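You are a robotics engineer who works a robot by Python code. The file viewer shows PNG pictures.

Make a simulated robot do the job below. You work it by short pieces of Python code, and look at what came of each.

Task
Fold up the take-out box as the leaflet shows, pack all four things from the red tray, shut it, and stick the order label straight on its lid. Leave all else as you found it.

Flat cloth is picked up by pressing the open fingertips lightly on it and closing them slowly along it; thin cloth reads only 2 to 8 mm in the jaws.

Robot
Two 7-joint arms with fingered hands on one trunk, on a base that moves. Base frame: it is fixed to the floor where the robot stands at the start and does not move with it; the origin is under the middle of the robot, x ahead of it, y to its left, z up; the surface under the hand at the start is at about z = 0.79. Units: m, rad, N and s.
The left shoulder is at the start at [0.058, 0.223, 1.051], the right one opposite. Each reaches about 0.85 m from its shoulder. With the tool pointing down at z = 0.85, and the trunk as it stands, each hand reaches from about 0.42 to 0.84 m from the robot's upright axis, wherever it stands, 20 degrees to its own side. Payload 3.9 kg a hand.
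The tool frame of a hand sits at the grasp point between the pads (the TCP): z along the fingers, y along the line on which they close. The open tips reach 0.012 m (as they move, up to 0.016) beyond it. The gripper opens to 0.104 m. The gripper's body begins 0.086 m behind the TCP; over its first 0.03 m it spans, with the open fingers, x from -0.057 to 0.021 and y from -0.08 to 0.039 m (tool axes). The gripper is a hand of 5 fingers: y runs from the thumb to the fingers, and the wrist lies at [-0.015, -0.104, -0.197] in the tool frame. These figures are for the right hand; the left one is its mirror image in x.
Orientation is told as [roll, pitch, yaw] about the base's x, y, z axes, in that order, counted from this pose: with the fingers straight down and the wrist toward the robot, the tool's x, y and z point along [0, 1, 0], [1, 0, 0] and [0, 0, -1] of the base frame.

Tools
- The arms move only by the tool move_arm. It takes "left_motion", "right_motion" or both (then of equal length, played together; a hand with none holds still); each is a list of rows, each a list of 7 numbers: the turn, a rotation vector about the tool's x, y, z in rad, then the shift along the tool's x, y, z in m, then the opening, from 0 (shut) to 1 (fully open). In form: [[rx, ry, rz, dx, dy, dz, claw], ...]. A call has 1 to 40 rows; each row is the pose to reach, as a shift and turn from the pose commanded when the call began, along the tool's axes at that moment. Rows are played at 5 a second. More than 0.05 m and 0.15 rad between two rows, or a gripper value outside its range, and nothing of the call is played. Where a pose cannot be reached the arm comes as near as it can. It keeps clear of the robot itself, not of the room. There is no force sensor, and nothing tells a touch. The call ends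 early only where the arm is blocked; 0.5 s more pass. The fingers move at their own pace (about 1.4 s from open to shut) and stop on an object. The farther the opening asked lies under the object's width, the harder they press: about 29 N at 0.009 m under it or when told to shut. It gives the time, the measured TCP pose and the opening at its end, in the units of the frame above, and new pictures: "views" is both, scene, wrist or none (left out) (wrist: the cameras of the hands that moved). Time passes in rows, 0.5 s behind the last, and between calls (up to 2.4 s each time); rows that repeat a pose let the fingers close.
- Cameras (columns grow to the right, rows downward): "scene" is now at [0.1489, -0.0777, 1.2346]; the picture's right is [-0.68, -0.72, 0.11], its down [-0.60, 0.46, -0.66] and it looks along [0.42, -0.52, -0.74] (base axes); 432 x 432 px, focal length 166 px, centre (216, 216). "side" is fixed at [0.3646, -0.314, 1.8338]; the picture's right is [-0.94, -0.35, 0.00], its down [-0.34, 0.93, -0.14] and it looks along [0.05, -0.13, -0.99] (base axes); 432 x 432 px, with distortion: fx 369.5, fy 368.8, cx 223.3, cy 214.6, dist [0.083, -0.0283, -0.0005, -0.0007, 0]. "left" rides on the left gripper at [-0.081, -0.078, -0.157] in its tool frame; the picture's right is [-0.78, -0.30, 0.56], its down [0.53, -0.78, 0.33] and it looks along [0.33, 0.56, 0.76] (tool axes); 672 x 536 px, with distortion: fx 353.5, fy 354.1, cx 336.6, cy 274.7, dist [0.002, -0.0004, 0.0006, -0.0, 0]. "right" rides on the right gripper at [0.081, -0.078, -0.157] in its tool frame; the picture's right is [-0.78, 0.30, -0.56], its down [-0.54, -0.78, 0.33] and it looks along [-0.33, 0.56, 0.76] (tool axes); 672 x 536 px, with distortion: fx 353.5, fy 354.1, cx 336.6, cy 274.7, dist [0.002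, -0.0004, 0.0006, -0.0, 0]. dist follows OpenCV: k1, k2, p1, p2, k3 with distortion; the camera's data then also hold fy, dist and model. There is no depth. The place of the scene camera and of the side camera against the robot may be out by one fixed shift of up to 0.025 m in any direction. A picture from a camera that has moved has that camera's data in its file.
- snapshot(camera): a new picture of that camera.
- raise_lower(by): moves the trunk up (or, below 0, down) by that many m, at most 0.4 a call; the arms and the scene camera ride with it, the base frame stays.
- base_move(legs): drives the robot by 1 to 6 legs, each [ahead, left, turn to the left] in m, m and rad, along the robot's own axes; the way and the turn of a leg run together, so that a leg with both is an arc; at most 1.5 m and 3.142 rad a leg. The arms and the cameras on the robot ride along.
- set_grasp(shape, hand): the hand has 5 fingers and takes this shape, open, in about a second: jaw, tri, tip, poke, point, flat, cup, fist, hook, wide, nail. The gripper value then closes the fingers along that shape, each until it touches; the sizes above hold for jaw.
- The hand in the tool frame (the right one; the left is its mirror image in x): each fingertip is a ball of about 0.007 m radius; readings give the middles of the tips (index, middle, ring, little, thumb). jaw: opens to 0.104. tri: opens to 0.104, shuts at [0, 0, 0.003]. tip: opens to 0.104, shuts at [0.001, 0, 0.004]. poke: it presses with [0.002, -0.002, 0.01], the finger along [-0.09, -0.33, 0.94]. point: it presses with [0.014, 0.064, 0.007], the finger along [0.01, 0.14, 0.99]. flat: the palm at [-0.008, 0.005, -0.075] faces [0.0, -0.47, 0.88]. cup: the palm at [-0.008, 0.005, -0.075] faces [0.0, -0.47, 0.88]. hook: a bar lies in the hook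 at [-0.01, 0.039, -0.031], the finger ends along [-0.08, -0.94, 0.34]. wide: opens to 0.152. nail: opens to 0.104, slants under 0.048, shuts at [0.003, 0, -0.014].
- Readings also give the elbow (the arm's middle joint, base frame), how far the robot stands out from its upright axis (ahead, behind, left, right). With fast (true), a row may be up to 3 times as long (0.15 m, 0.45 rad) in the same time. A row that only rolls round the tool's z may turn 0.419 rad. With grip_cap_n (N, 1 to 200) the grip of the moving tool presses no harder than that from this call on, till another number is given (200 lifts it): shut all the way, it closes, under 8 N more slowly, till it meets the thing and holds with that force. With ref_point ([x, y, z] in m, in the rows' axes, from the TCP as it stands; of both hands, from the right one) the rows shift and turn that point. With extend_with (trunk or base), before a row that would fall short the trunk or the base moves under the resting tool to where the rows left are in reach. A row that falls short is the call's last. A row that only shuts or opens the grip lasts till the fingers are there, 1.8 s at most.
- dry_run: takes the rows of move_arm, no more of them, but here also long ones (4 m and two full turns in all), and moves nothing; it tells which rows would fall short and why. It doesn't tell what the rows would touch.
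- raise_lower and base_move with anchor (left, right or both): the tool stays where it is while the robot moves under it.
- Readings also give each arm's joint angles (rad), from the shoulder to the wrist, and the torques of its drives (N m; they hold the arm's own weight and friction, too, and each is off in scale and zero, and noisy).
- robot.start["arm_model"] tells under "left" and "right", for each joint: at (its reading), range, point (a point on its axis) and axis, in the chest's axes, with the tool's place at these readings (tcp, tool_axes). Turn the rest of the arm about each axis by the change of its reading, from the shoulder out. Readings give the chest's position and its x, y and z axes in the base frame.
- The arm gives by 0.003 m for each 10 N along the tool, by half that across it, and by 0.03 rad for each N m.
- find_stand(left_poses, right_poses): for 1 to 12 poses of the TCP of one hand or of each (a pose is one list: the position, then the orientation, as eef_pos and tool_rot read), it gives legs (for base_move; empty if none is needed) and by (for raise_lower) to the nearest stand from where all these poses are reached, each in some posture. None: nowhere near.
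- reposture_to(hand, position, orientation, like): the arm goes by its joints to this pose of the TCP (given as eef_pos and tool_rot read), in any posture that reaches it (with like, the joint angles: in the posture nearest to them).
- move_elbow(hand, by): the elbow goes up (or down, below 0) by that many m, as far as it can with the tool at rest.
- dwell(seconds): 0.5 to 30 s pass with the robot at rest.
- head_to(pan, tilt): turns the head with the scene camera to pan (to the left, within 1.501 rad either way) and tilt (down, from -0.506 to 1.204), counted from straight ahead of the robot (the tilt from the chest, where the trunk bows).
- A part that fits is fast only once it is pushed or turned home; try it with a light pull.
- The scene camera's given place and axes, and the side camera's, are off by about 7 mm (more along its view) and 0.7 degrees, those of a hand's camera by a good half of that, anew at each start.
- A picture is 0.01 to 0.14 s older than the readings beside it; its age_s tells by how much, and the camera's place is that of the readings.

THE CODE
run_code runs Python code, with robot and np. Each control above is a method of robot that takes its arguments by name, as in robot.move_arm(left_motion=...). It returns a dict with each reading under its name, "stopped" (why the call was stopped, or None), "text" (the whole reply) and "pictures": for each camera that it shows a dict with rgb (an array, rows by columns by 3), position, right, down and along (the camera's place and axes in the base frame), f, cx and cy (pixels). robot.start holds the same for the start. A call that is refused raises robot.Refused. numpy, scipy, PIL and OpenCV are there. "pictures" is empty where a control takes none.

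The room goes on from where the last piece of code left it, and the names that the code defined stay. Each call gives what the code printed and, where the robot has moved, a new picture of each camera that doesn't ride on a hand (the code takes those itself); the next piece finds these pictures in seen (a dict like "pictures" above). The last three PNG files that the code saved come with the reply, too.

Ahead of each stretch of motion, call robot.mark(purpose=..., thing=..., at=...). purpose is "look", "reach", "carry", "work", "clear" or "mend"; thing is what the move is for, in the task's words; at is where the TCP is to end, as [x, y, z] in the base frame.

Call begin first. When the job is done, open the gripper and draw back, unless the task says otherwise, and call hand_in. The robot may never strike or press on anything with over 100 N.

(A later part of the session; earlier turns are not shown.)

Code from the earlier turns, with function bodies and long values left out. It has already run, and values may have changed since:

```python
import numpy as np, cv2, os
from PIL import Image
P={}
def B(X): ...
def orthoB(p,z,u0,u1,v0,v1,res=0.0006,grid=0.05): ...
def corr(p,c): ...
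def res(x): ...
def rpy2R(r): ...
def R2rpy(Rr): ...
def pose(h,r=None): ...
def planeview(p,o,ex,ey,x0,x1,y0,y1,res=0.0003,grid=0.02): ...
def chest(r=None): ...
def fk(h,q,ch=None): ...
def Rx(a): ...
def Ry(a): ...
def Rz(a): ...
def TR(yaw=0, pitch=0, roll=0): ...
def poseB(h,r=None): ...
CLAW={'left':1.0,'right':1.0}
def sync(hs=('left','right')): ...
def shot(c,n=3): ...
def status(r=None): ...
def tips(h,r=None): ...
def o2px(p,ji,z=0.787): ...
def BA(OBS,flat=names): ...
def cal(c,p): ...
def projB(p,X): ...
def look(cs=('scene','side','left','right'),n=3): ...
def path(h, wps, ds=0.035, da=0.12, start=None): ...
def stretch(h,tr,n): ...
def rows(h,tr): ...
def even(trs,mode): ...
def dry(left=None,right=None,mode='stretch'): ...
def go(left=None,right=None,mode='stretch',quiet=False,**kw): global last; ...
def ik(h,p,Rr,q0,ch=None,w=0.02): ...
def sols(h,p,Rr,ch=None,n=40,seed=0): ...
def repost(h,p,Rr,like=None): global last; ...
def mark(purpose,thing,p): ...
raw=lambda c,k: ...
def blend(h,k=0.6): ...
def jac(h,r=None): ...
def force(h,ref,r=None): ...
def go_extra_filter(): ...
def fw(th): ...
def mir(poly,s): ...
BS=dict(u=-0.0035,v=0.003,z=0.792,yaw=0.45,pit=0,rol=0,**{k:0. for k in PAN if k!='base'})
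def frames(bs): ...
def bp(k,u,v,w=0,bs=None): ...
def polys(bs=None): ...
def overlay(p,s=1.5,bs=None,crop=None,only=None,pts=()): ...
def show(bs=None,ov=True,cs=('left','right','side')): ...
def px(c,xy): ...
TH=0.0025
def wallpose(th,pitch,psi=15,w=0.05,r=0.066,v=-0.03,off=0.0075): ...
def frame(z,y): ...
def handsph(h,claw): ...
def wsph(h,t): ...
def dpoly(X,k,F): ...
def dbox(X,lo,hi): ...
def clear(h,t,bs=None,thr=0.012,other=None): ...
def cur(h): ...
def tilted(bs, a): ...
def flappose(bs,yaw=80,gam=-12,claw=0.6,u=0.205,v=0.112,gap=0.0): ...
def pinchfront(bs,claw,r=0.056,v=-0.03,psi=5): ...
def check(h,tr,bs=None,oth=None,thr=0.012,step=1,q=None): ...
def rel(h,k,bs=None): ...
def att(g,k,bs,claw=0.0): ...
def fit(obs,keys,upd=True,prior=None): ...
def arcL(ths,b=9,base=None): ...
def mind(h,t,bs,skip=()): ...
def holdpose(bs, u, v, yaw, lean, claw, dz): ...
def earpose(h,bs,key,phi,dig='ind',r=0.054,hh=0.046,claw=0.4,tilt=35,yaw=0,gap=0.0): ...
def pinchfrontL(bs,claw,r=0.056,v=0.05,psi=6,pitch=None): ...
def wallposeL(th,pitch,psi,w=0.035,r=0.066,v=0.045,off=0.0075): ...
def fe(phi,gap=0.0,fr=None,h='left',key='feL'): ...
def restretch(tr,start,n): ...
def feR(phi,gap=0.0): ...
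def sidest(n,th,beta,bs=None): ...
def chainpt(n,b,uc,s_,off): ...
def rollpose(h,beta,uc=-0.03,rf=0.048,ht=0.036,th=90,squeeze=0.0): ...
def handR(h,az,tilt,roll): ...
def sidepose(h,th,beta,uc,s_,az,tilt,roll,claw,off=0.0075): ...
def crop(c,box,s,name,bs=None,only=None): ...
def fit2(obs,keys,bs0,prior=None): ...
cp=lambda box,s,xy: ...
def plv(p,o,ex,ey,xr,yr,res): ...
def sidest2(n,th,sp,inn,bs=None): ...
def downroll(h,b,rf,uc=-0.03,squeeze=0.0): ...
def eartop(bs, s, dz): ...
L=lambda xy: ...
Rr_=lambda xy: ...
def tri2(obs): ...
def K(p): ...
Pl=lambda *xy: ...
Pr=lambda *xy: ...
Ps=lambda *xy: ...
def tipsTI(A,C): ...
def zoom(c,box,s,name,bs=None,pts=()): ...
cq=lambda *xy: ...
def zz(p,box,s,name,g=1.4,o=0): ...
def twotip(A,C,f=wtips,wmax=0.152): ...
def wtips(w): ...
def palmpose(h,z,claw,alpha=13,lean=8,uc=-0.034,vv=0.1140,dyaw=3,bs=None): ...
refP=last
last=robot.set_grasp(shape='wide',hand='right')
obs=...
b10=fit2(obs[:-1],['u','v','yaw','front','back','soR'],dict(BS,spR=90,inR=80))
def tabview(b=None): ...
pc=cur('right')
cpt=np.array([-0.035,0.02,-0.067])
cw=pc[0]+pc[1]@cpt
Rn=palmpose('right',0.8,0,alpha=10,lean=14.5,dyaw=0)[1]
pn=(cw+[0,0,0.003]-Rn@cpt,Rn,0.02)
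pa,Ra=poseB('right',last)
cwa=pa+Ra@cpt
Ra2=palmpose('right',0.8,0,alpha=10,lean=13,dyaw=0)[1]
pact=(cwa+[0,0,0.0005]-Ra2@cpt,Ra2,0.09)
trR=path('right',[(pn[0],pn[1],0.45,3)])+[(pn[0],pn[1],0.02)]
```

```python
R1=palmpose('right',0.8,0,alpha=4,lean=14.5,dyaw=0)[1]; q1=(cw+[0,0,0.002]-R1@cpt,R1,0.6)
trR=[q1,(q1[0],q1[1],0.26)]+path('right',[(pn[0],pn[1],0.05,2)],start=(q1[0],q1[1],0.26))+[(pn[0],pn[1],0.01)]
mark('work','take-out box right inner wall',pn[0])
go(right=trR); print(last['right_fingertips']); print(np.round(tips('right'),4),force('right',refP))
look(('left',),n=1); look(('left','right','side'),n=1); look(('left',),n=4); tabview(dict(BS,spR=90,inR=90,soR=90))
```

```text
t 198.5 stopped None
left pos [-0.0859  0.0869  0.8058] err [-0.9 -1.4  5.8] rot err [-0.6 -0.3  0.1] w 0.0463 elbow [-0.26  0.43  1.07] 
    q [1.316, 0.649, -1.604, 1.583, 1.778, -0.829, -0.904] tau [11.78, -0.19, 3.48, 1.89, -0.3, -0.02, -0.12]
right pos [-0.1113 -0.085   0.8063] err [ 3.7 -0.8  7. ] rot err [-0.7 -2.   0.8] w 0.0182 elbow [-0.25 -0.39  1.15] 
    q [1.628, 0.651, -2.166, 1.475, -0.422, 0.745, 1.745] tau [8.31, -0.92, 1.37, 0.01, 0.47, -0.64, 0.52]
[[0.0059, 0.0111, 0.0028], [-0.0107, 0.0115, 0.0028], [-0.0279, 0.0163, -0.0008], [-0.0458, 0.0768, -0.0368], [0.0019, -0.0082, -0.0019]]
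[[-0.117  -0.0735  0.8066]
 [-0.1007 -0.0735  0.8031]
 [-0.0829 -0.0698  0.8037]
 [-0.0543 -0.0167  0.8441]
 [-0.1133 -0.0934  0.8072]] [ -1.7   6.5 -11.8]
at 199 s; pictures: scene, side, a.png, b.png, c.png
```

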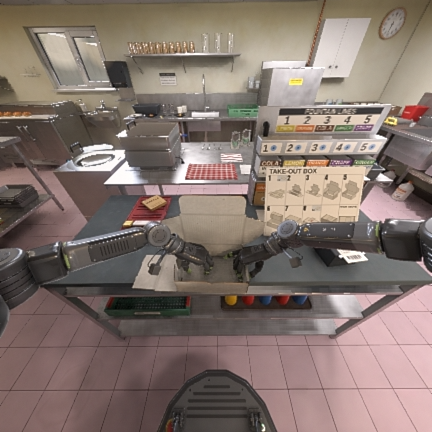

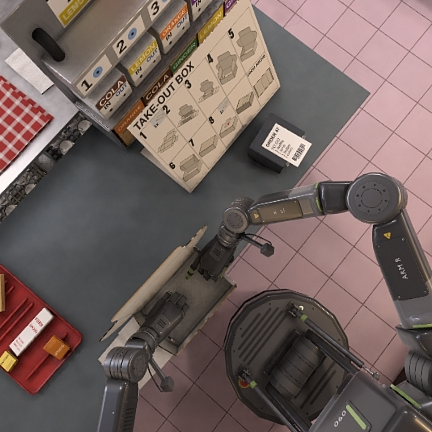

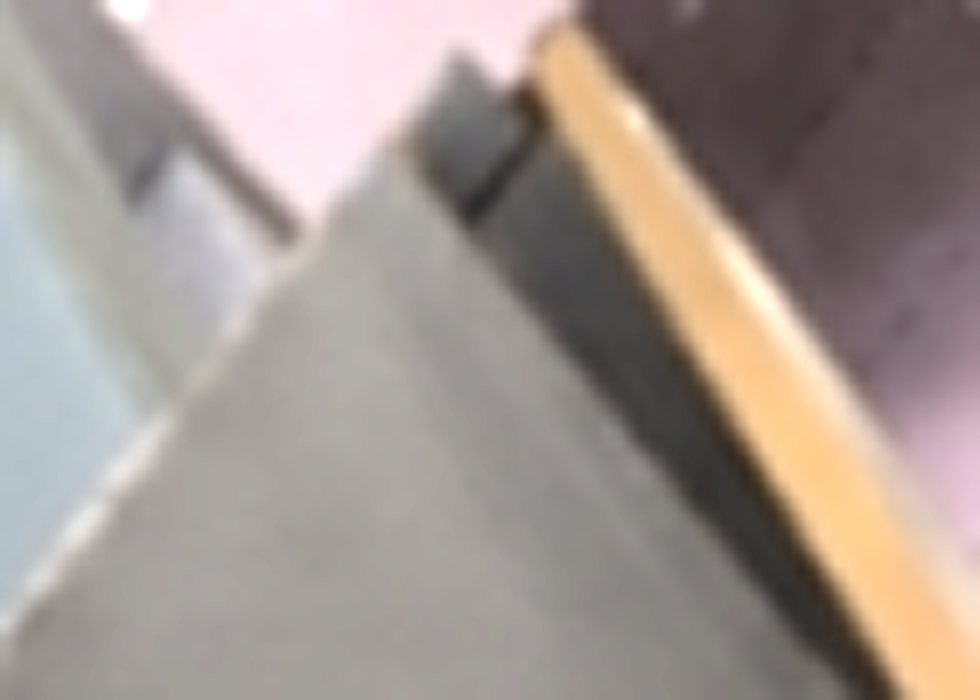

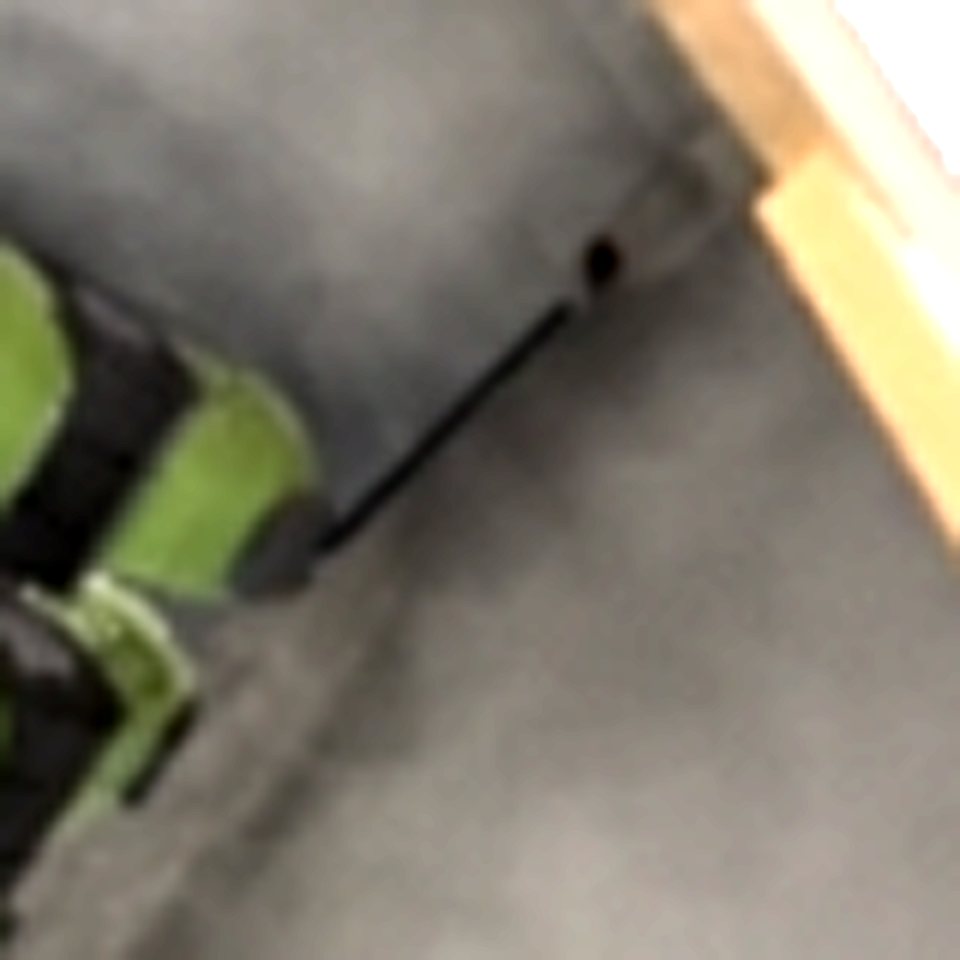

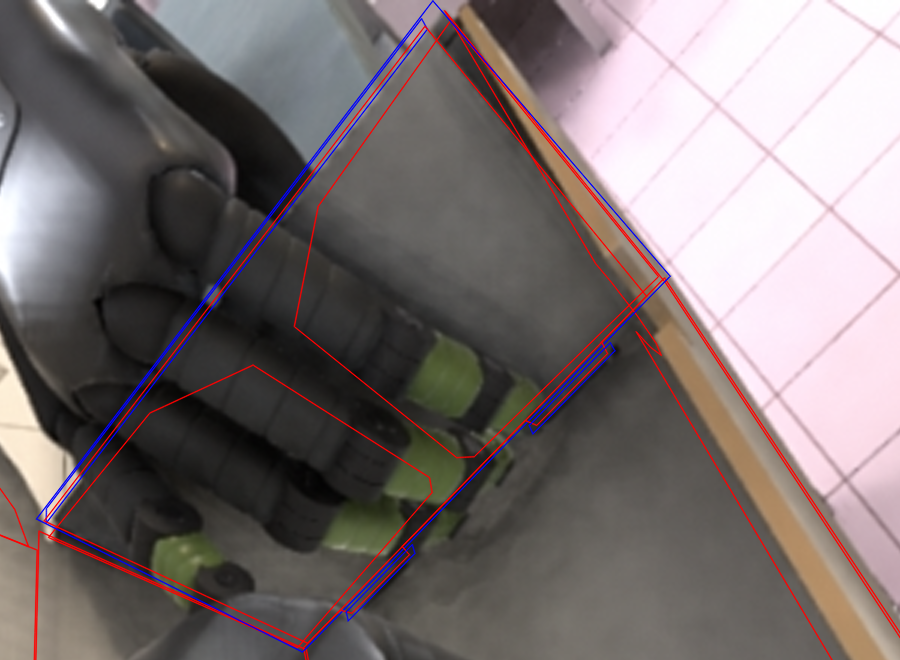

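```python
pc=cur('right')
trR=[(pc[0]+[0,-0.001,-dz],pc[1],0.05) for dz in (0.003,0.006,0.009,0.011,0.011,0.011)]
mark('work','take-out box right inner wall',trR[-1][0])
go(right=trR); print(last['right_fingertips']); print(np.round(tips('right'),4),force('right',refP))
look(('left',),n=1); look(('left','right','side'),n=1); look(('left',),n=4); tabview(dict(BS,spR=90,inR=90,soR=90))
```

```text
t 200.3 stopped None
left pos [-0.0857  0.0868  0.8056] err [-0.6 -1.5  5.6] rot err [-0.4 -0.4  0. ] w 0.0472 elbow [-0.26  0.42  1.07] 
    q [1.318, 0.646, -1.607, 1.581, 1.772, -0.829, -0.899] tau [11.5, 1.58, 3.99, 1.81, -0.08, -0.35, -0.13]
right pos [-0.1097 -0.0852  0.8056] err [ 5.3  0.  17.3] rot err [-0.  -2.5  0.7] w 0.0166 elbow [-0.25 -0.39  1.14] 
    q [1.611, 0.653, -2.152, 1.464, -0.417, 0.745, 1.726] tau [1.17, -0.46, -3.82, -1.13, -1.65, -2.01, 0.32]
[[0.0041, 0.0095, 0.0032], [-0.0117, 0.0102, 0.003], [-0.0277, 0.0105, -0.0018], [-0.0458, 0.0768, -0.0368], [0.0032, -0.0077, -0.0008]]
[[-0.1138 -0.0752  0.805 ]
 [-0.0983 -0.0749  0.802 ]
 [-0.0817 -0.0759  0.8034]
 [-0.053  -0.0174  0.8447]
 [-0.1132 -0.0929  0.8057]] [  1.    8.  -30.7]
at 200 s; pictures: scene, side, a.png, b.png, c.png
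```

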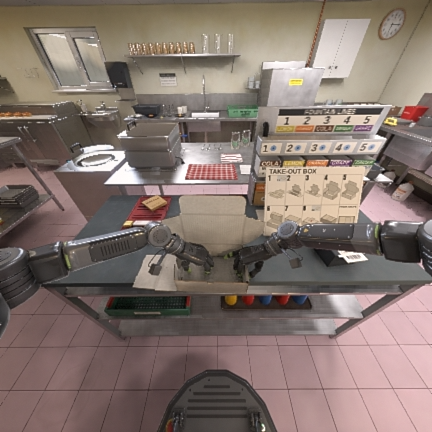

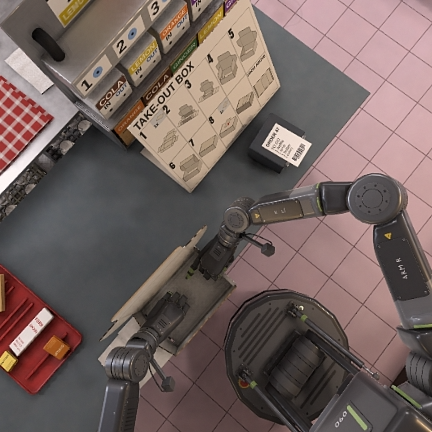

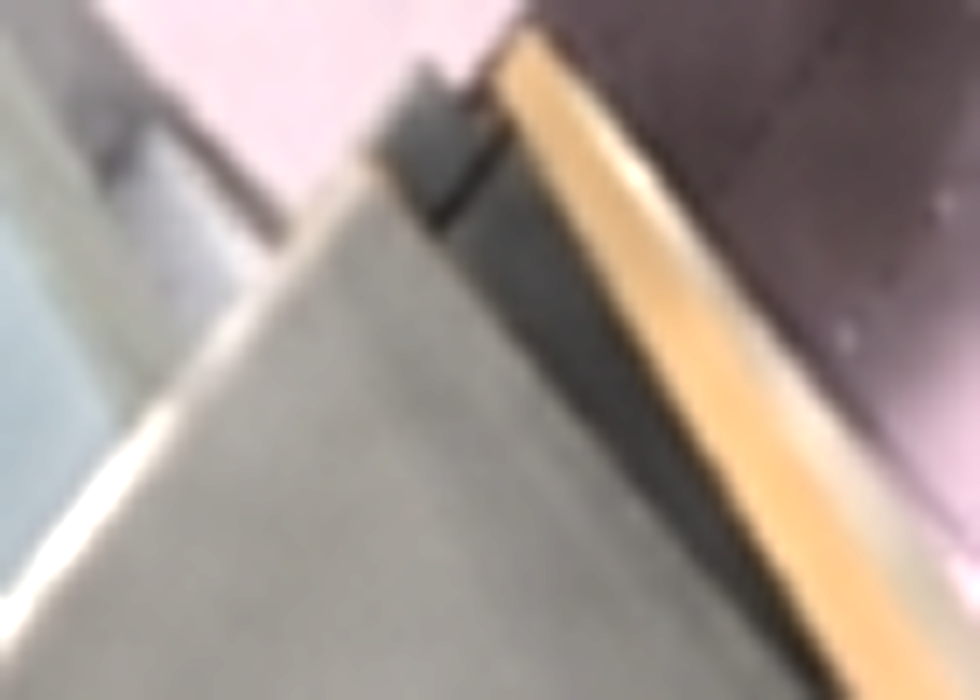

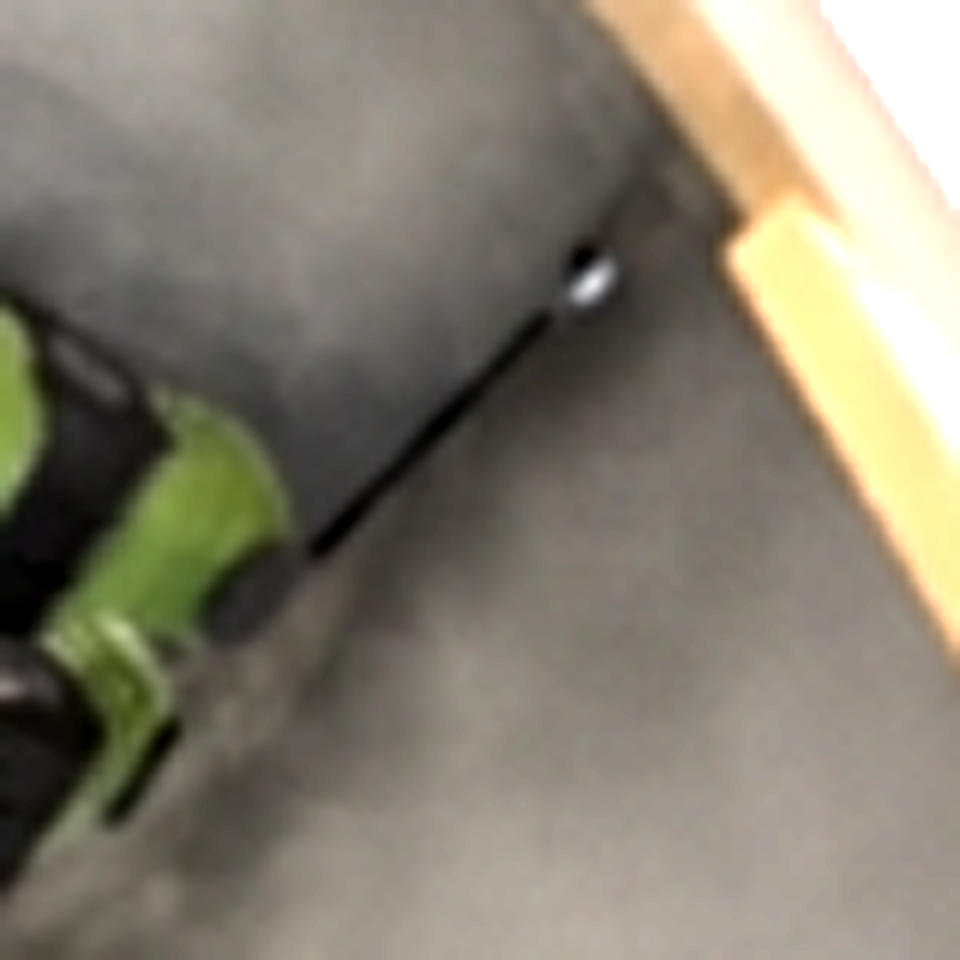

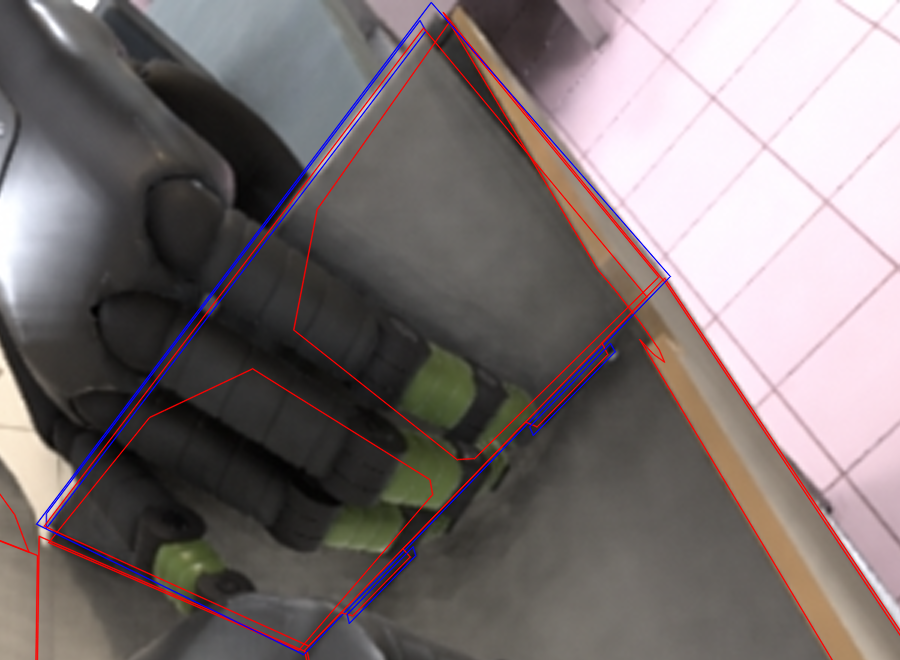

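```python
pc=cur('right')
trR=[(pc[0]+[0,0,0.002],pc[1],0.10),(pc[0]+[0,0,0.002],pc[1],0.15),(pc[0]+[0,0,0.002],pc[1],0.15)]
mark('work','take-out box right inner wall',trR[-1][0])
go(right=trR); print(last['right_fingertips']); print(np.round(tips('right'),4),force('right',refP))
look(('left',),n=1); look(('left','right','side'),n=1); look(('left',),n=4); tabview(dict(BS,spR=90,inR=90,soR=90))
```

```text
t 201.6 stopped None
left pos [-0.0865  0.0857  0.8043] err [-1.4 -2.5  4.3] rot err [-0.5 -0.2  0.2] w 0.0456 elbow [-0.26  0.42  1.07] 
    q [1.318, 0.646, -1.607, 1.585, 1.772, -0.829, -0.894] tau [12.11, 1.51, 3.94, 1.7, -0.5, -0.01, -0.22]
right pos [-0.109  -0.0839  0.8038] err [ 6.   1.4 13.5] rot err [ 0.3 -3.5  0.2] w 0.0231 elbow [-0.25 -0.39  1.14] 
    q [1.607, 0.661, -2.15, 1.478, -0.421, 0.719, 1.719] tau [4.65, 1.69, -3.24, -0.97, -1.25, -0.2, 0.63]
[[0.0035, 0.0125, 0.0038], [-0.0111, 0.0121, 0.0015], [-0.0271, 0.0142, -0.0013], [-0.0461, 0.0775, -0.0386], [0.0031, -0.0123, -0.0005]]
[[-0.1123 -0.0708  0.803 ]
 [-0.0976 -0.0721  0.8024]
 [-0.0813 -0.0711  0.8024]
 [-0.0516 -0.0165  0.846 ]
 [-0.1128 -0.096   0.8027]] [ -3.8  -0.6 -18.8]
at 202 s; pictures: scene, side, a.png, b.png, c.png
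```

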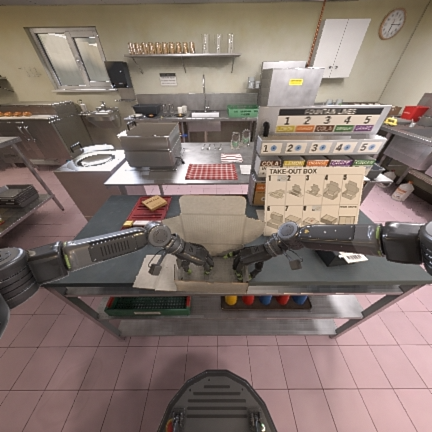

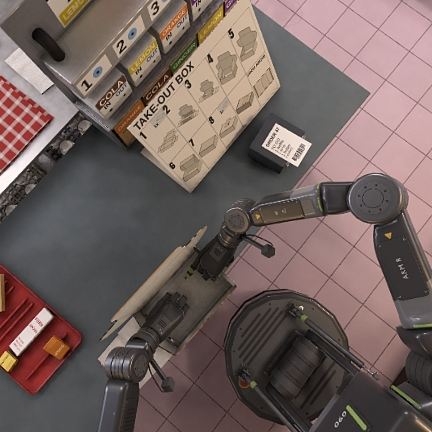

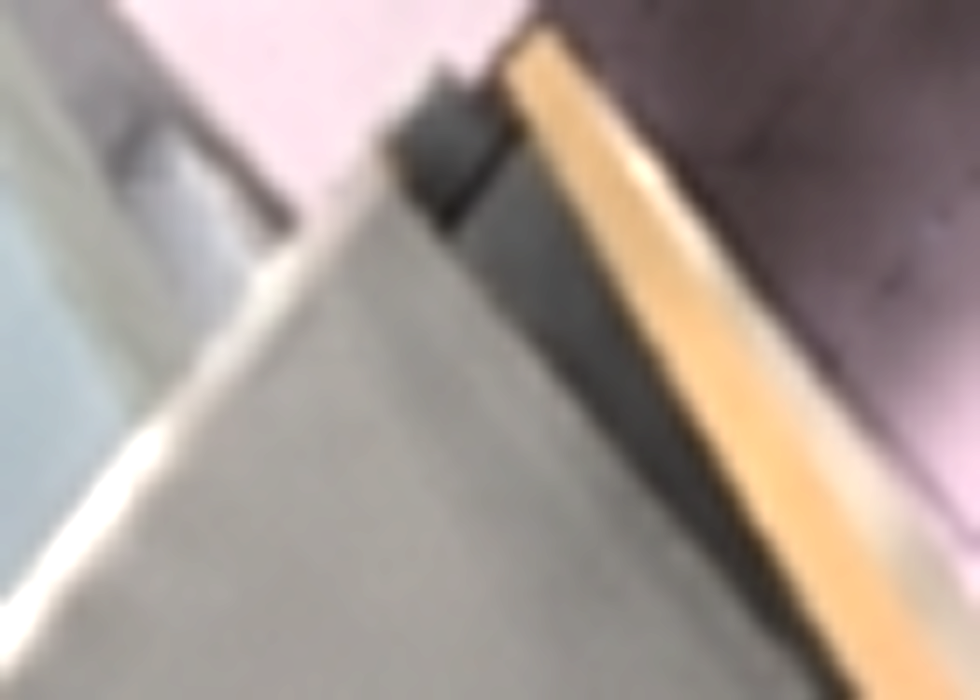

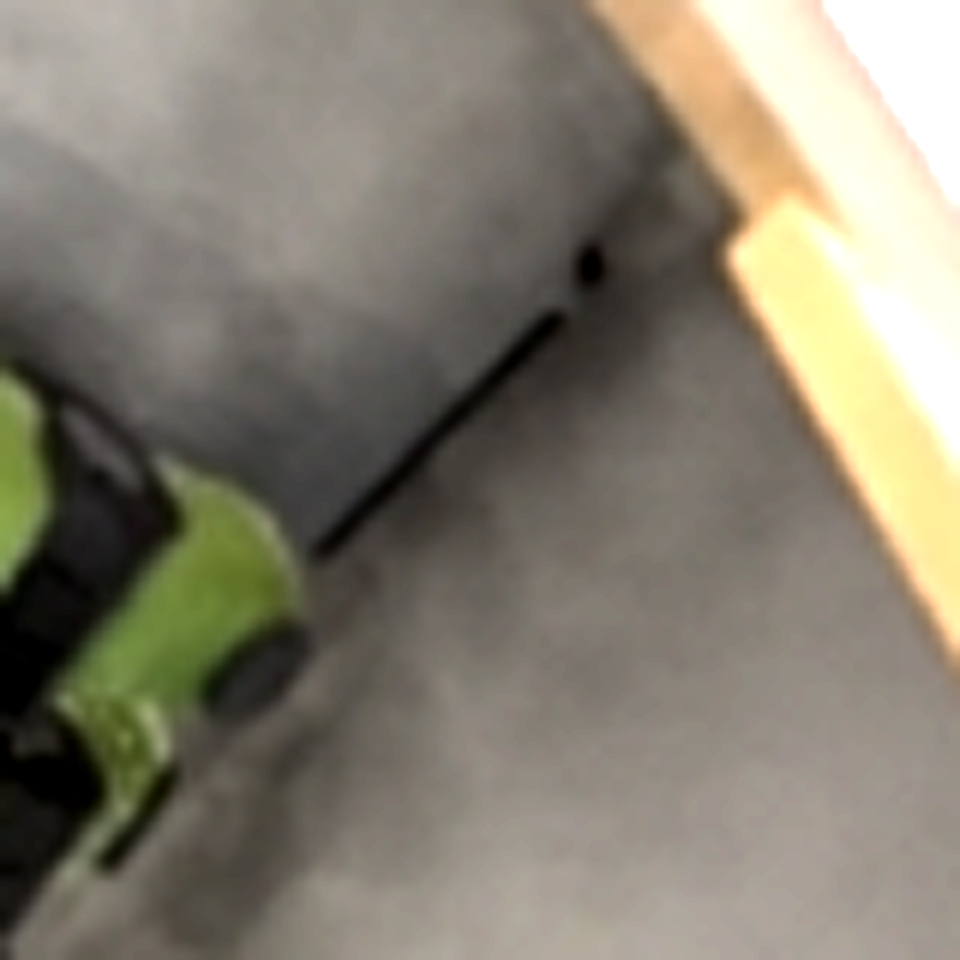

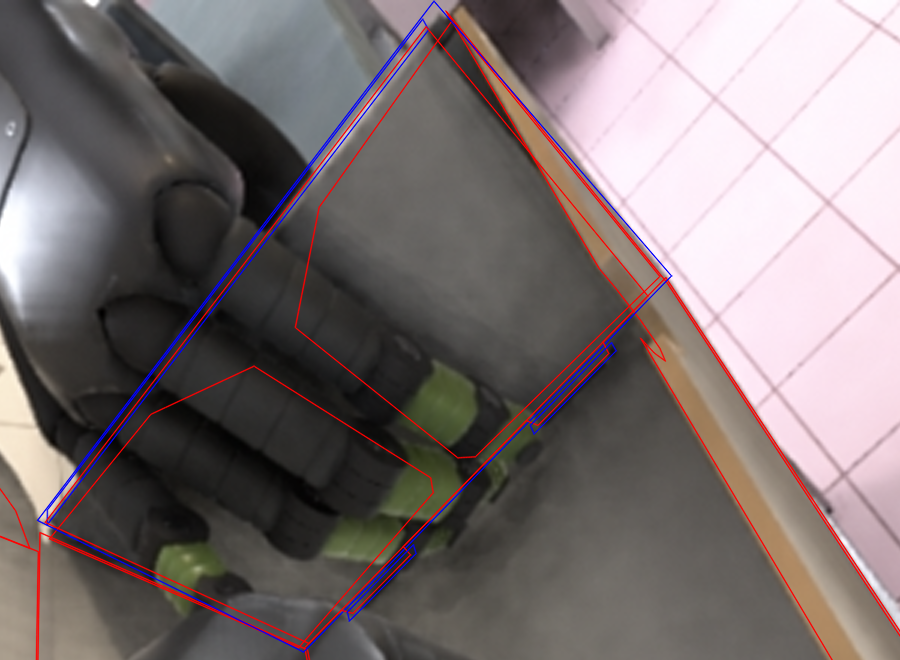

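```python
pc=cur('right')
trR=[(pc[0]+[0,0,-0.003],pc[1],0.2),(pc[0]+[0,0,-0.006],pc[1],0.24),(pc[0]+[0,0,-0.008],pc[1],0.24)]+[(pc[0]+[0,0,-0.008],pc[1],0.24)]*4
mark('work','take-out box right inner wall',trR[-1][0])
go(right=trR); print(last['right_fingertips']); print(np.round(tips('right'),4),force('right',refP))
look(('left',),n=1); look(('left','right','side'),n=1); look(('left',),n=4); tabview(dict(BS,spR=90,inR=90,soR=90))
```

```text
t 203.6 stopped None
left pos [-0.0868  0.0862  0.8054] err [-1.8 -2.1  5.4] rot err [-0.5 -0.4  0.2] w 0.0462 elbow [-0.26  0.42  1.07] 
    q [1.316, 0.646, -1.607, 1.581, 1.773, -0.829, -0.899] tau [12.0, 0.02, 3.69, 1.5, -0.28, -0.15, -0.19]
right pos [-0.1091 -0.0801  0.8048] err [ 5.9  5.1 22.5] rot err [ 0.4 -2.9 -0.5] w 0.0411 elbow [-0.25 -0.39  1.14] 
    q [1.604, 0.654, -2.147, 1.466, -0.412, 0.723, 1.73] tau [-2.26, 1.41, -8.0, -2.67, -3.85, -0.94, -0.17]
[[0.0063, 0.0244, 0.0037], [-0.0108, 0.0243, 0.0039], [-0.0272, 0.0253, 0.0001], [-0.0461, 0.0783, -0.0381], [0.0005, -0.0219, 0.002]]
[[-0.114  -0.0552  0.8069]
 [-0.0973 -0.056   0.8032]
 [-0.0805 -0.0565  0.8037]
 [-0.0505 -0.0126  0.8462]
 [-0.1117 -0.1012  0.7991]] [ -1.8  -2.2 -36.7]
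at 204 s; pictures: scene, side, a.png, b.png, c.png
```

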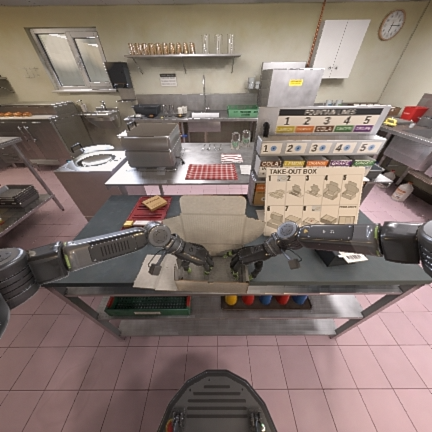

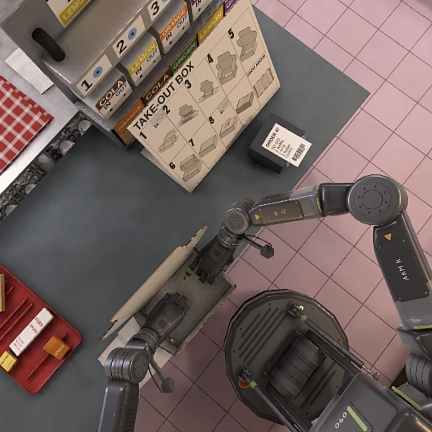

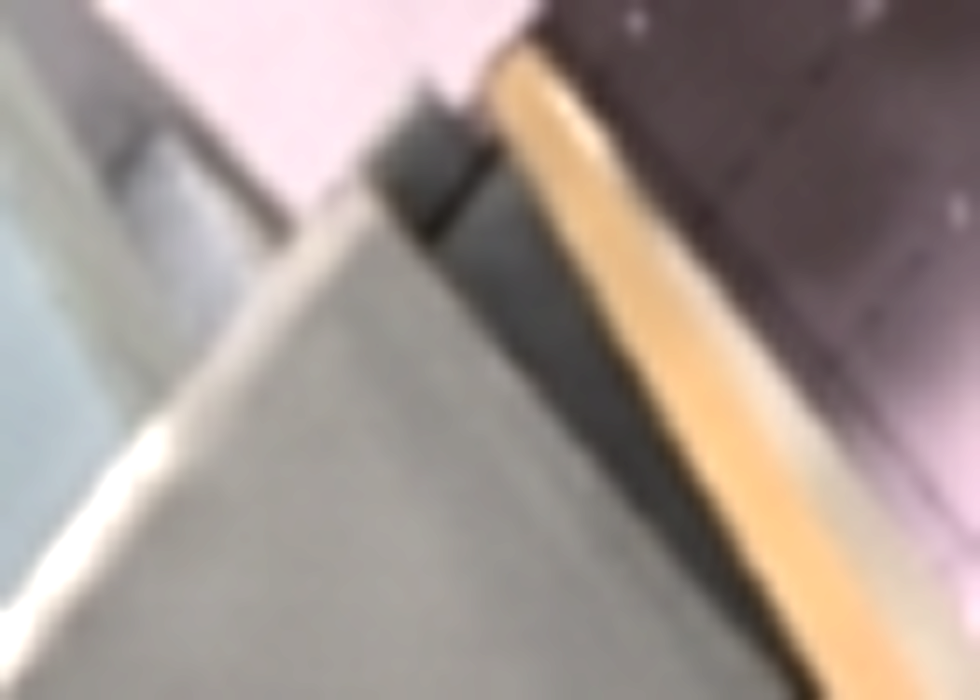

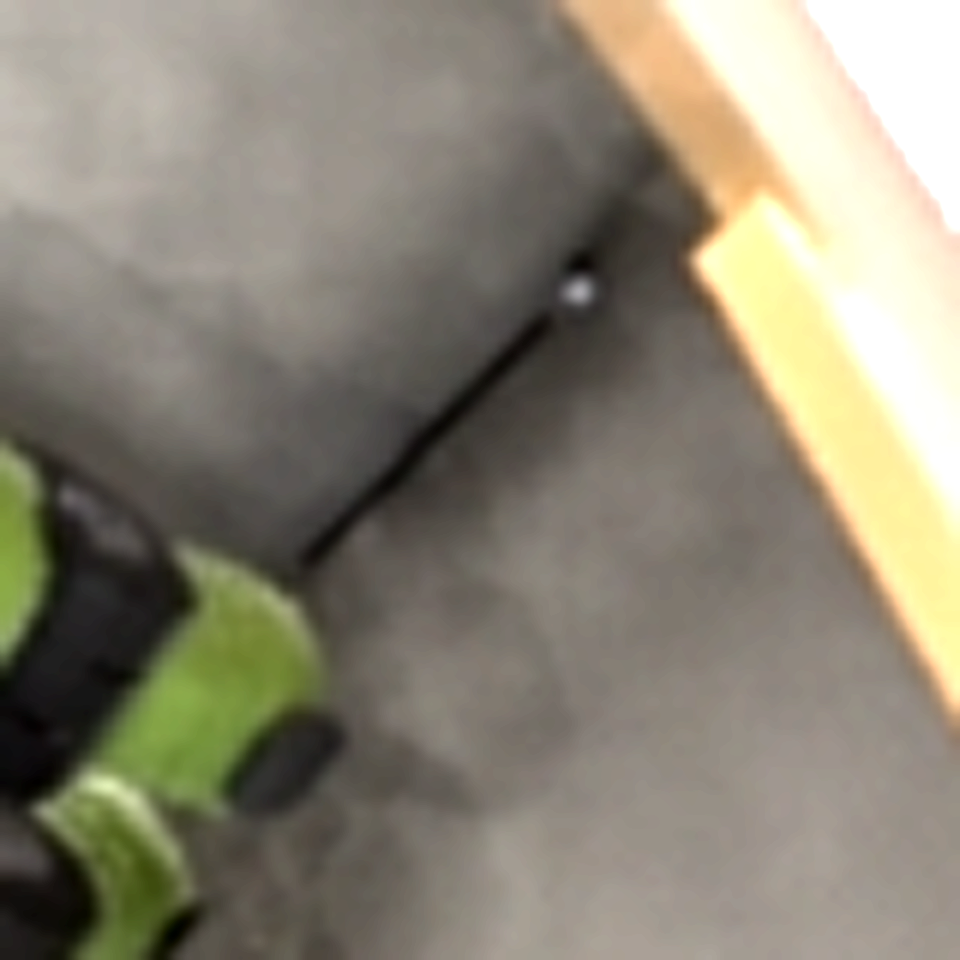

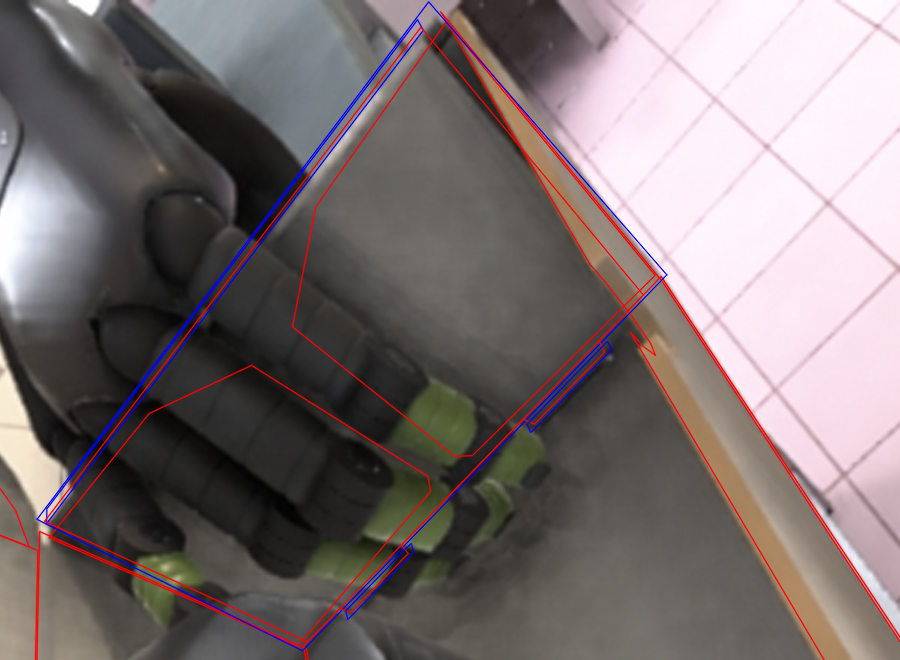

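```python
import inspect
print(BS)
for h in ('left','right'):
    print(h, CLAW[h], np.round(cur(h)[0],4))
status()
look(n=1); look(n=3); show(BS,True)
```

```text
{'u': -0.08488033420193722, 'v': 0.03020929593679617, 'z': 0.7925, 'yaw': -2.1651882363143873, 'pit': 0, 'rol': 0, 'front': 88.28065774861317, 'back': 86.85442407426707, 'lid': -1.9957871381794412, 'tuck': 0.0, 'beL': 76.2323797866298, 'feL': 75.01008599924364, 'soL': 0.0, 'spL': 0.0, 'inL': 0.0, 'flL': 0, 'beR': 90, 'feR': 90, 'soR': 88.42661564255855, 'spR': 90, 'inR': 80, 'flR': 0.0}
left 0.45 [-0.085   0.0883  0.8   ]
right 0.24 [-0.115  -0.0853  0.7823]
t 203.6 stopped None
left pos [-0.0868  0.0862  0.8054] err [-1.8 -2.1  5.4] rot err [-0.5 -0.4  0.2] w 0.0462 elbow [-0.26  0.42  1.07] 
    q [1.316, 0.646, -1.607, 1.581, 1.773, -0.829, -0.899] tau [12.0, 0.02, 3.69, 1.5, -0.28, -0.15, -0.19]
right pos [-0.1091 -0.0801  0.8048] err [ 5.9  5.1 22.5] rot err [ 0.4 -2.9 -0.5] w 0.0411 elbow [-0.25 -0.39  1.14] 
    q [1.604, 0.654, -2.147, 1.466, -0.412, 0.723, 1.73] tau [-2.26, 1.41, -8.0, -2.67, -3.85, -0.94, -0.17]
at 204 s; pictures: a.png, b.png, c.png
```

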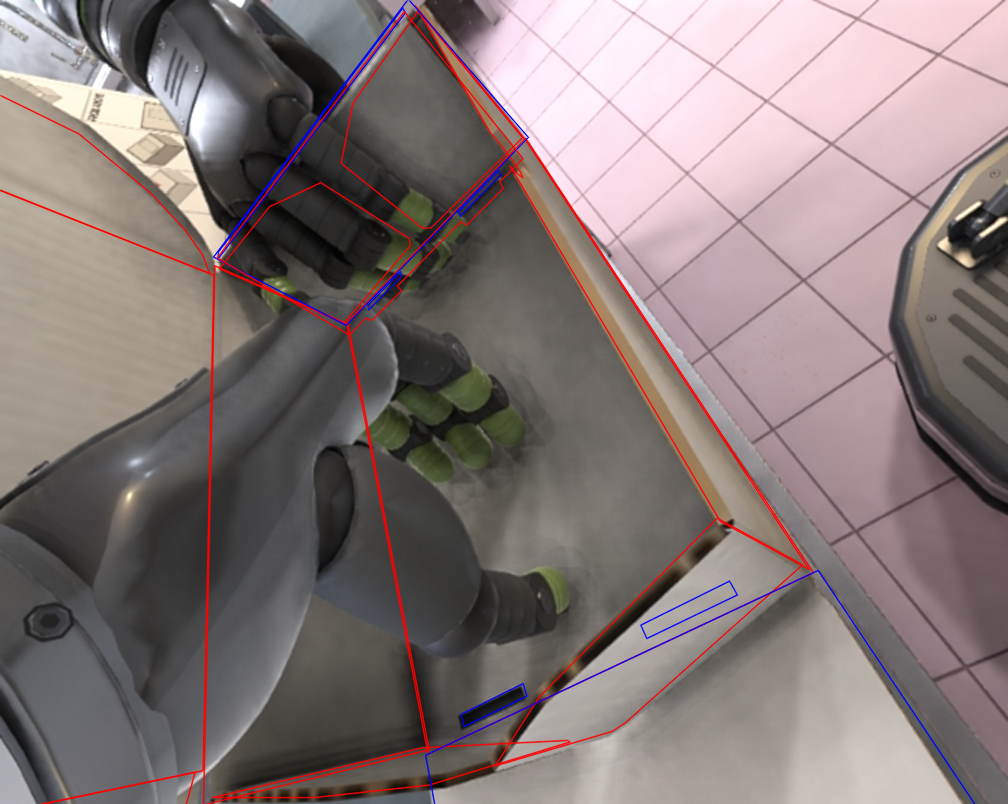

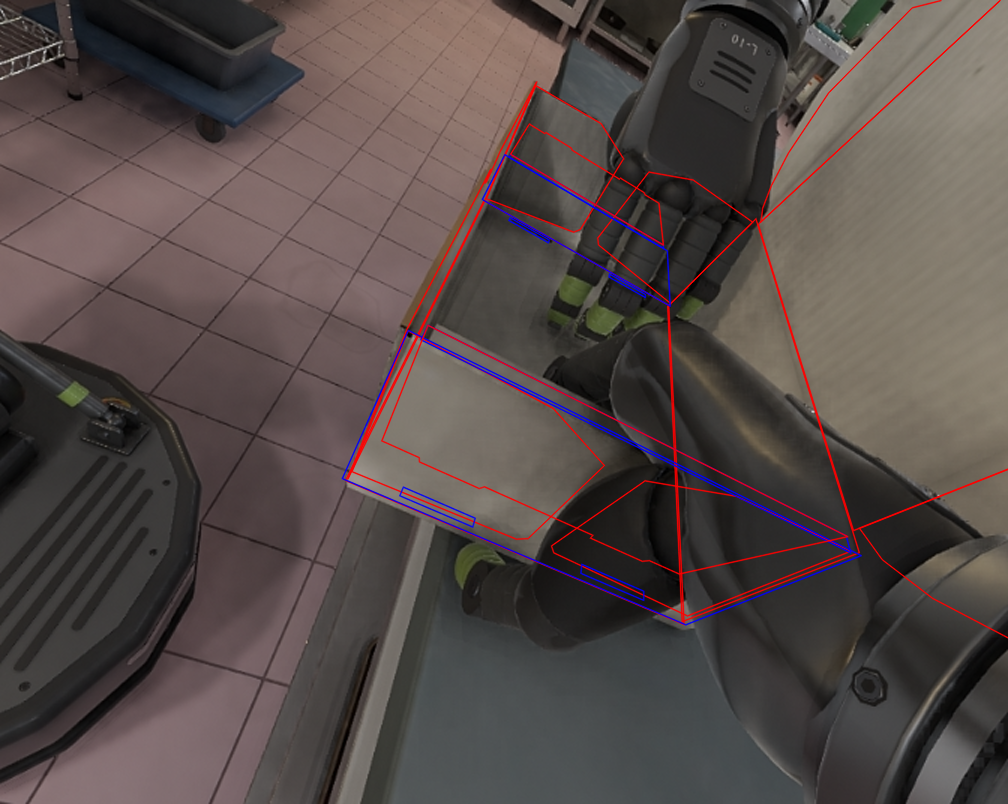

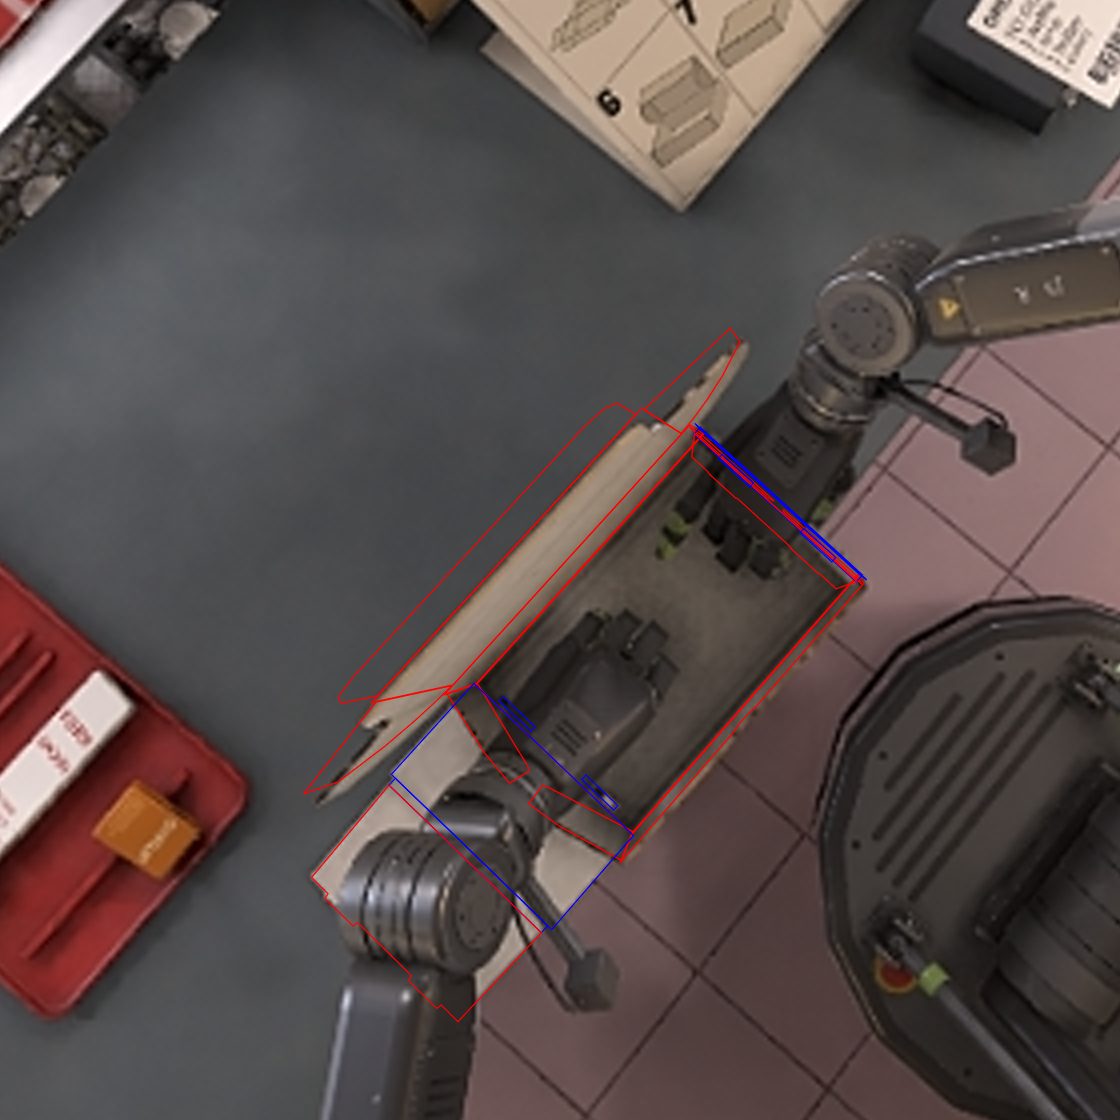

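```python
P_press=dict(P)
p,Rr,c=cur('right')
pa,Ra=poseB('right')
print(pa, p)
tgt=(np.r_[pa[:2]+0.3*(p[:2]-pa[:2]),0.818],Rr,c)
mark('clear','right inner wall',tgt[0])
go(right=path('right',[(*tgt,4)]))
look(n=1); look(n=3); tabview(BS)
print(np.round(tips('right'),3))
```

```text
[-0.10911449 -0.08011865  0.8048    ] [-0.11500435 -0.08526392  0.78232052]
t 205.7 stopped None
left pos [-0.0848  0.0866  0.8047] err [ 0.3 -1.7  4.7] rot err [-0.6 -0.1  0.2] w 0.0461 elbow [-0.26  0.43  1.08] 
    q [1.318, 0.649, -1.604, 1.585, 1.778, -0.831, -0.902] tau [10.96, 0.52, 3.23, 1.52, -0.5, 0.11, -0.19]
right pos [-0.11   -0.0811  0.8179] err [ 0.9  0.6 -0.1] rot err [-0.1 -0.1 -0.1] w 0.04 elbow [-0.25 -0.39  1.15] 
    q [1.641, 0.649, -2.157, 1.468, -0.405, 0.775, 1.778] tau [16.21, -0.68, 5.46, -0.31, 0.66, 0.13, -0.01]
[[-0.115 -0.056  0.82 ]
 [-0.098 -0.057  0.816]
 [-0.082 -0.057  0.815]
 [-0.051 -0.014  0.855]
 [-0.113 -0.106  0.811]]
at 206 s; pictures: scene, side, a.png, b.png, c.png
```

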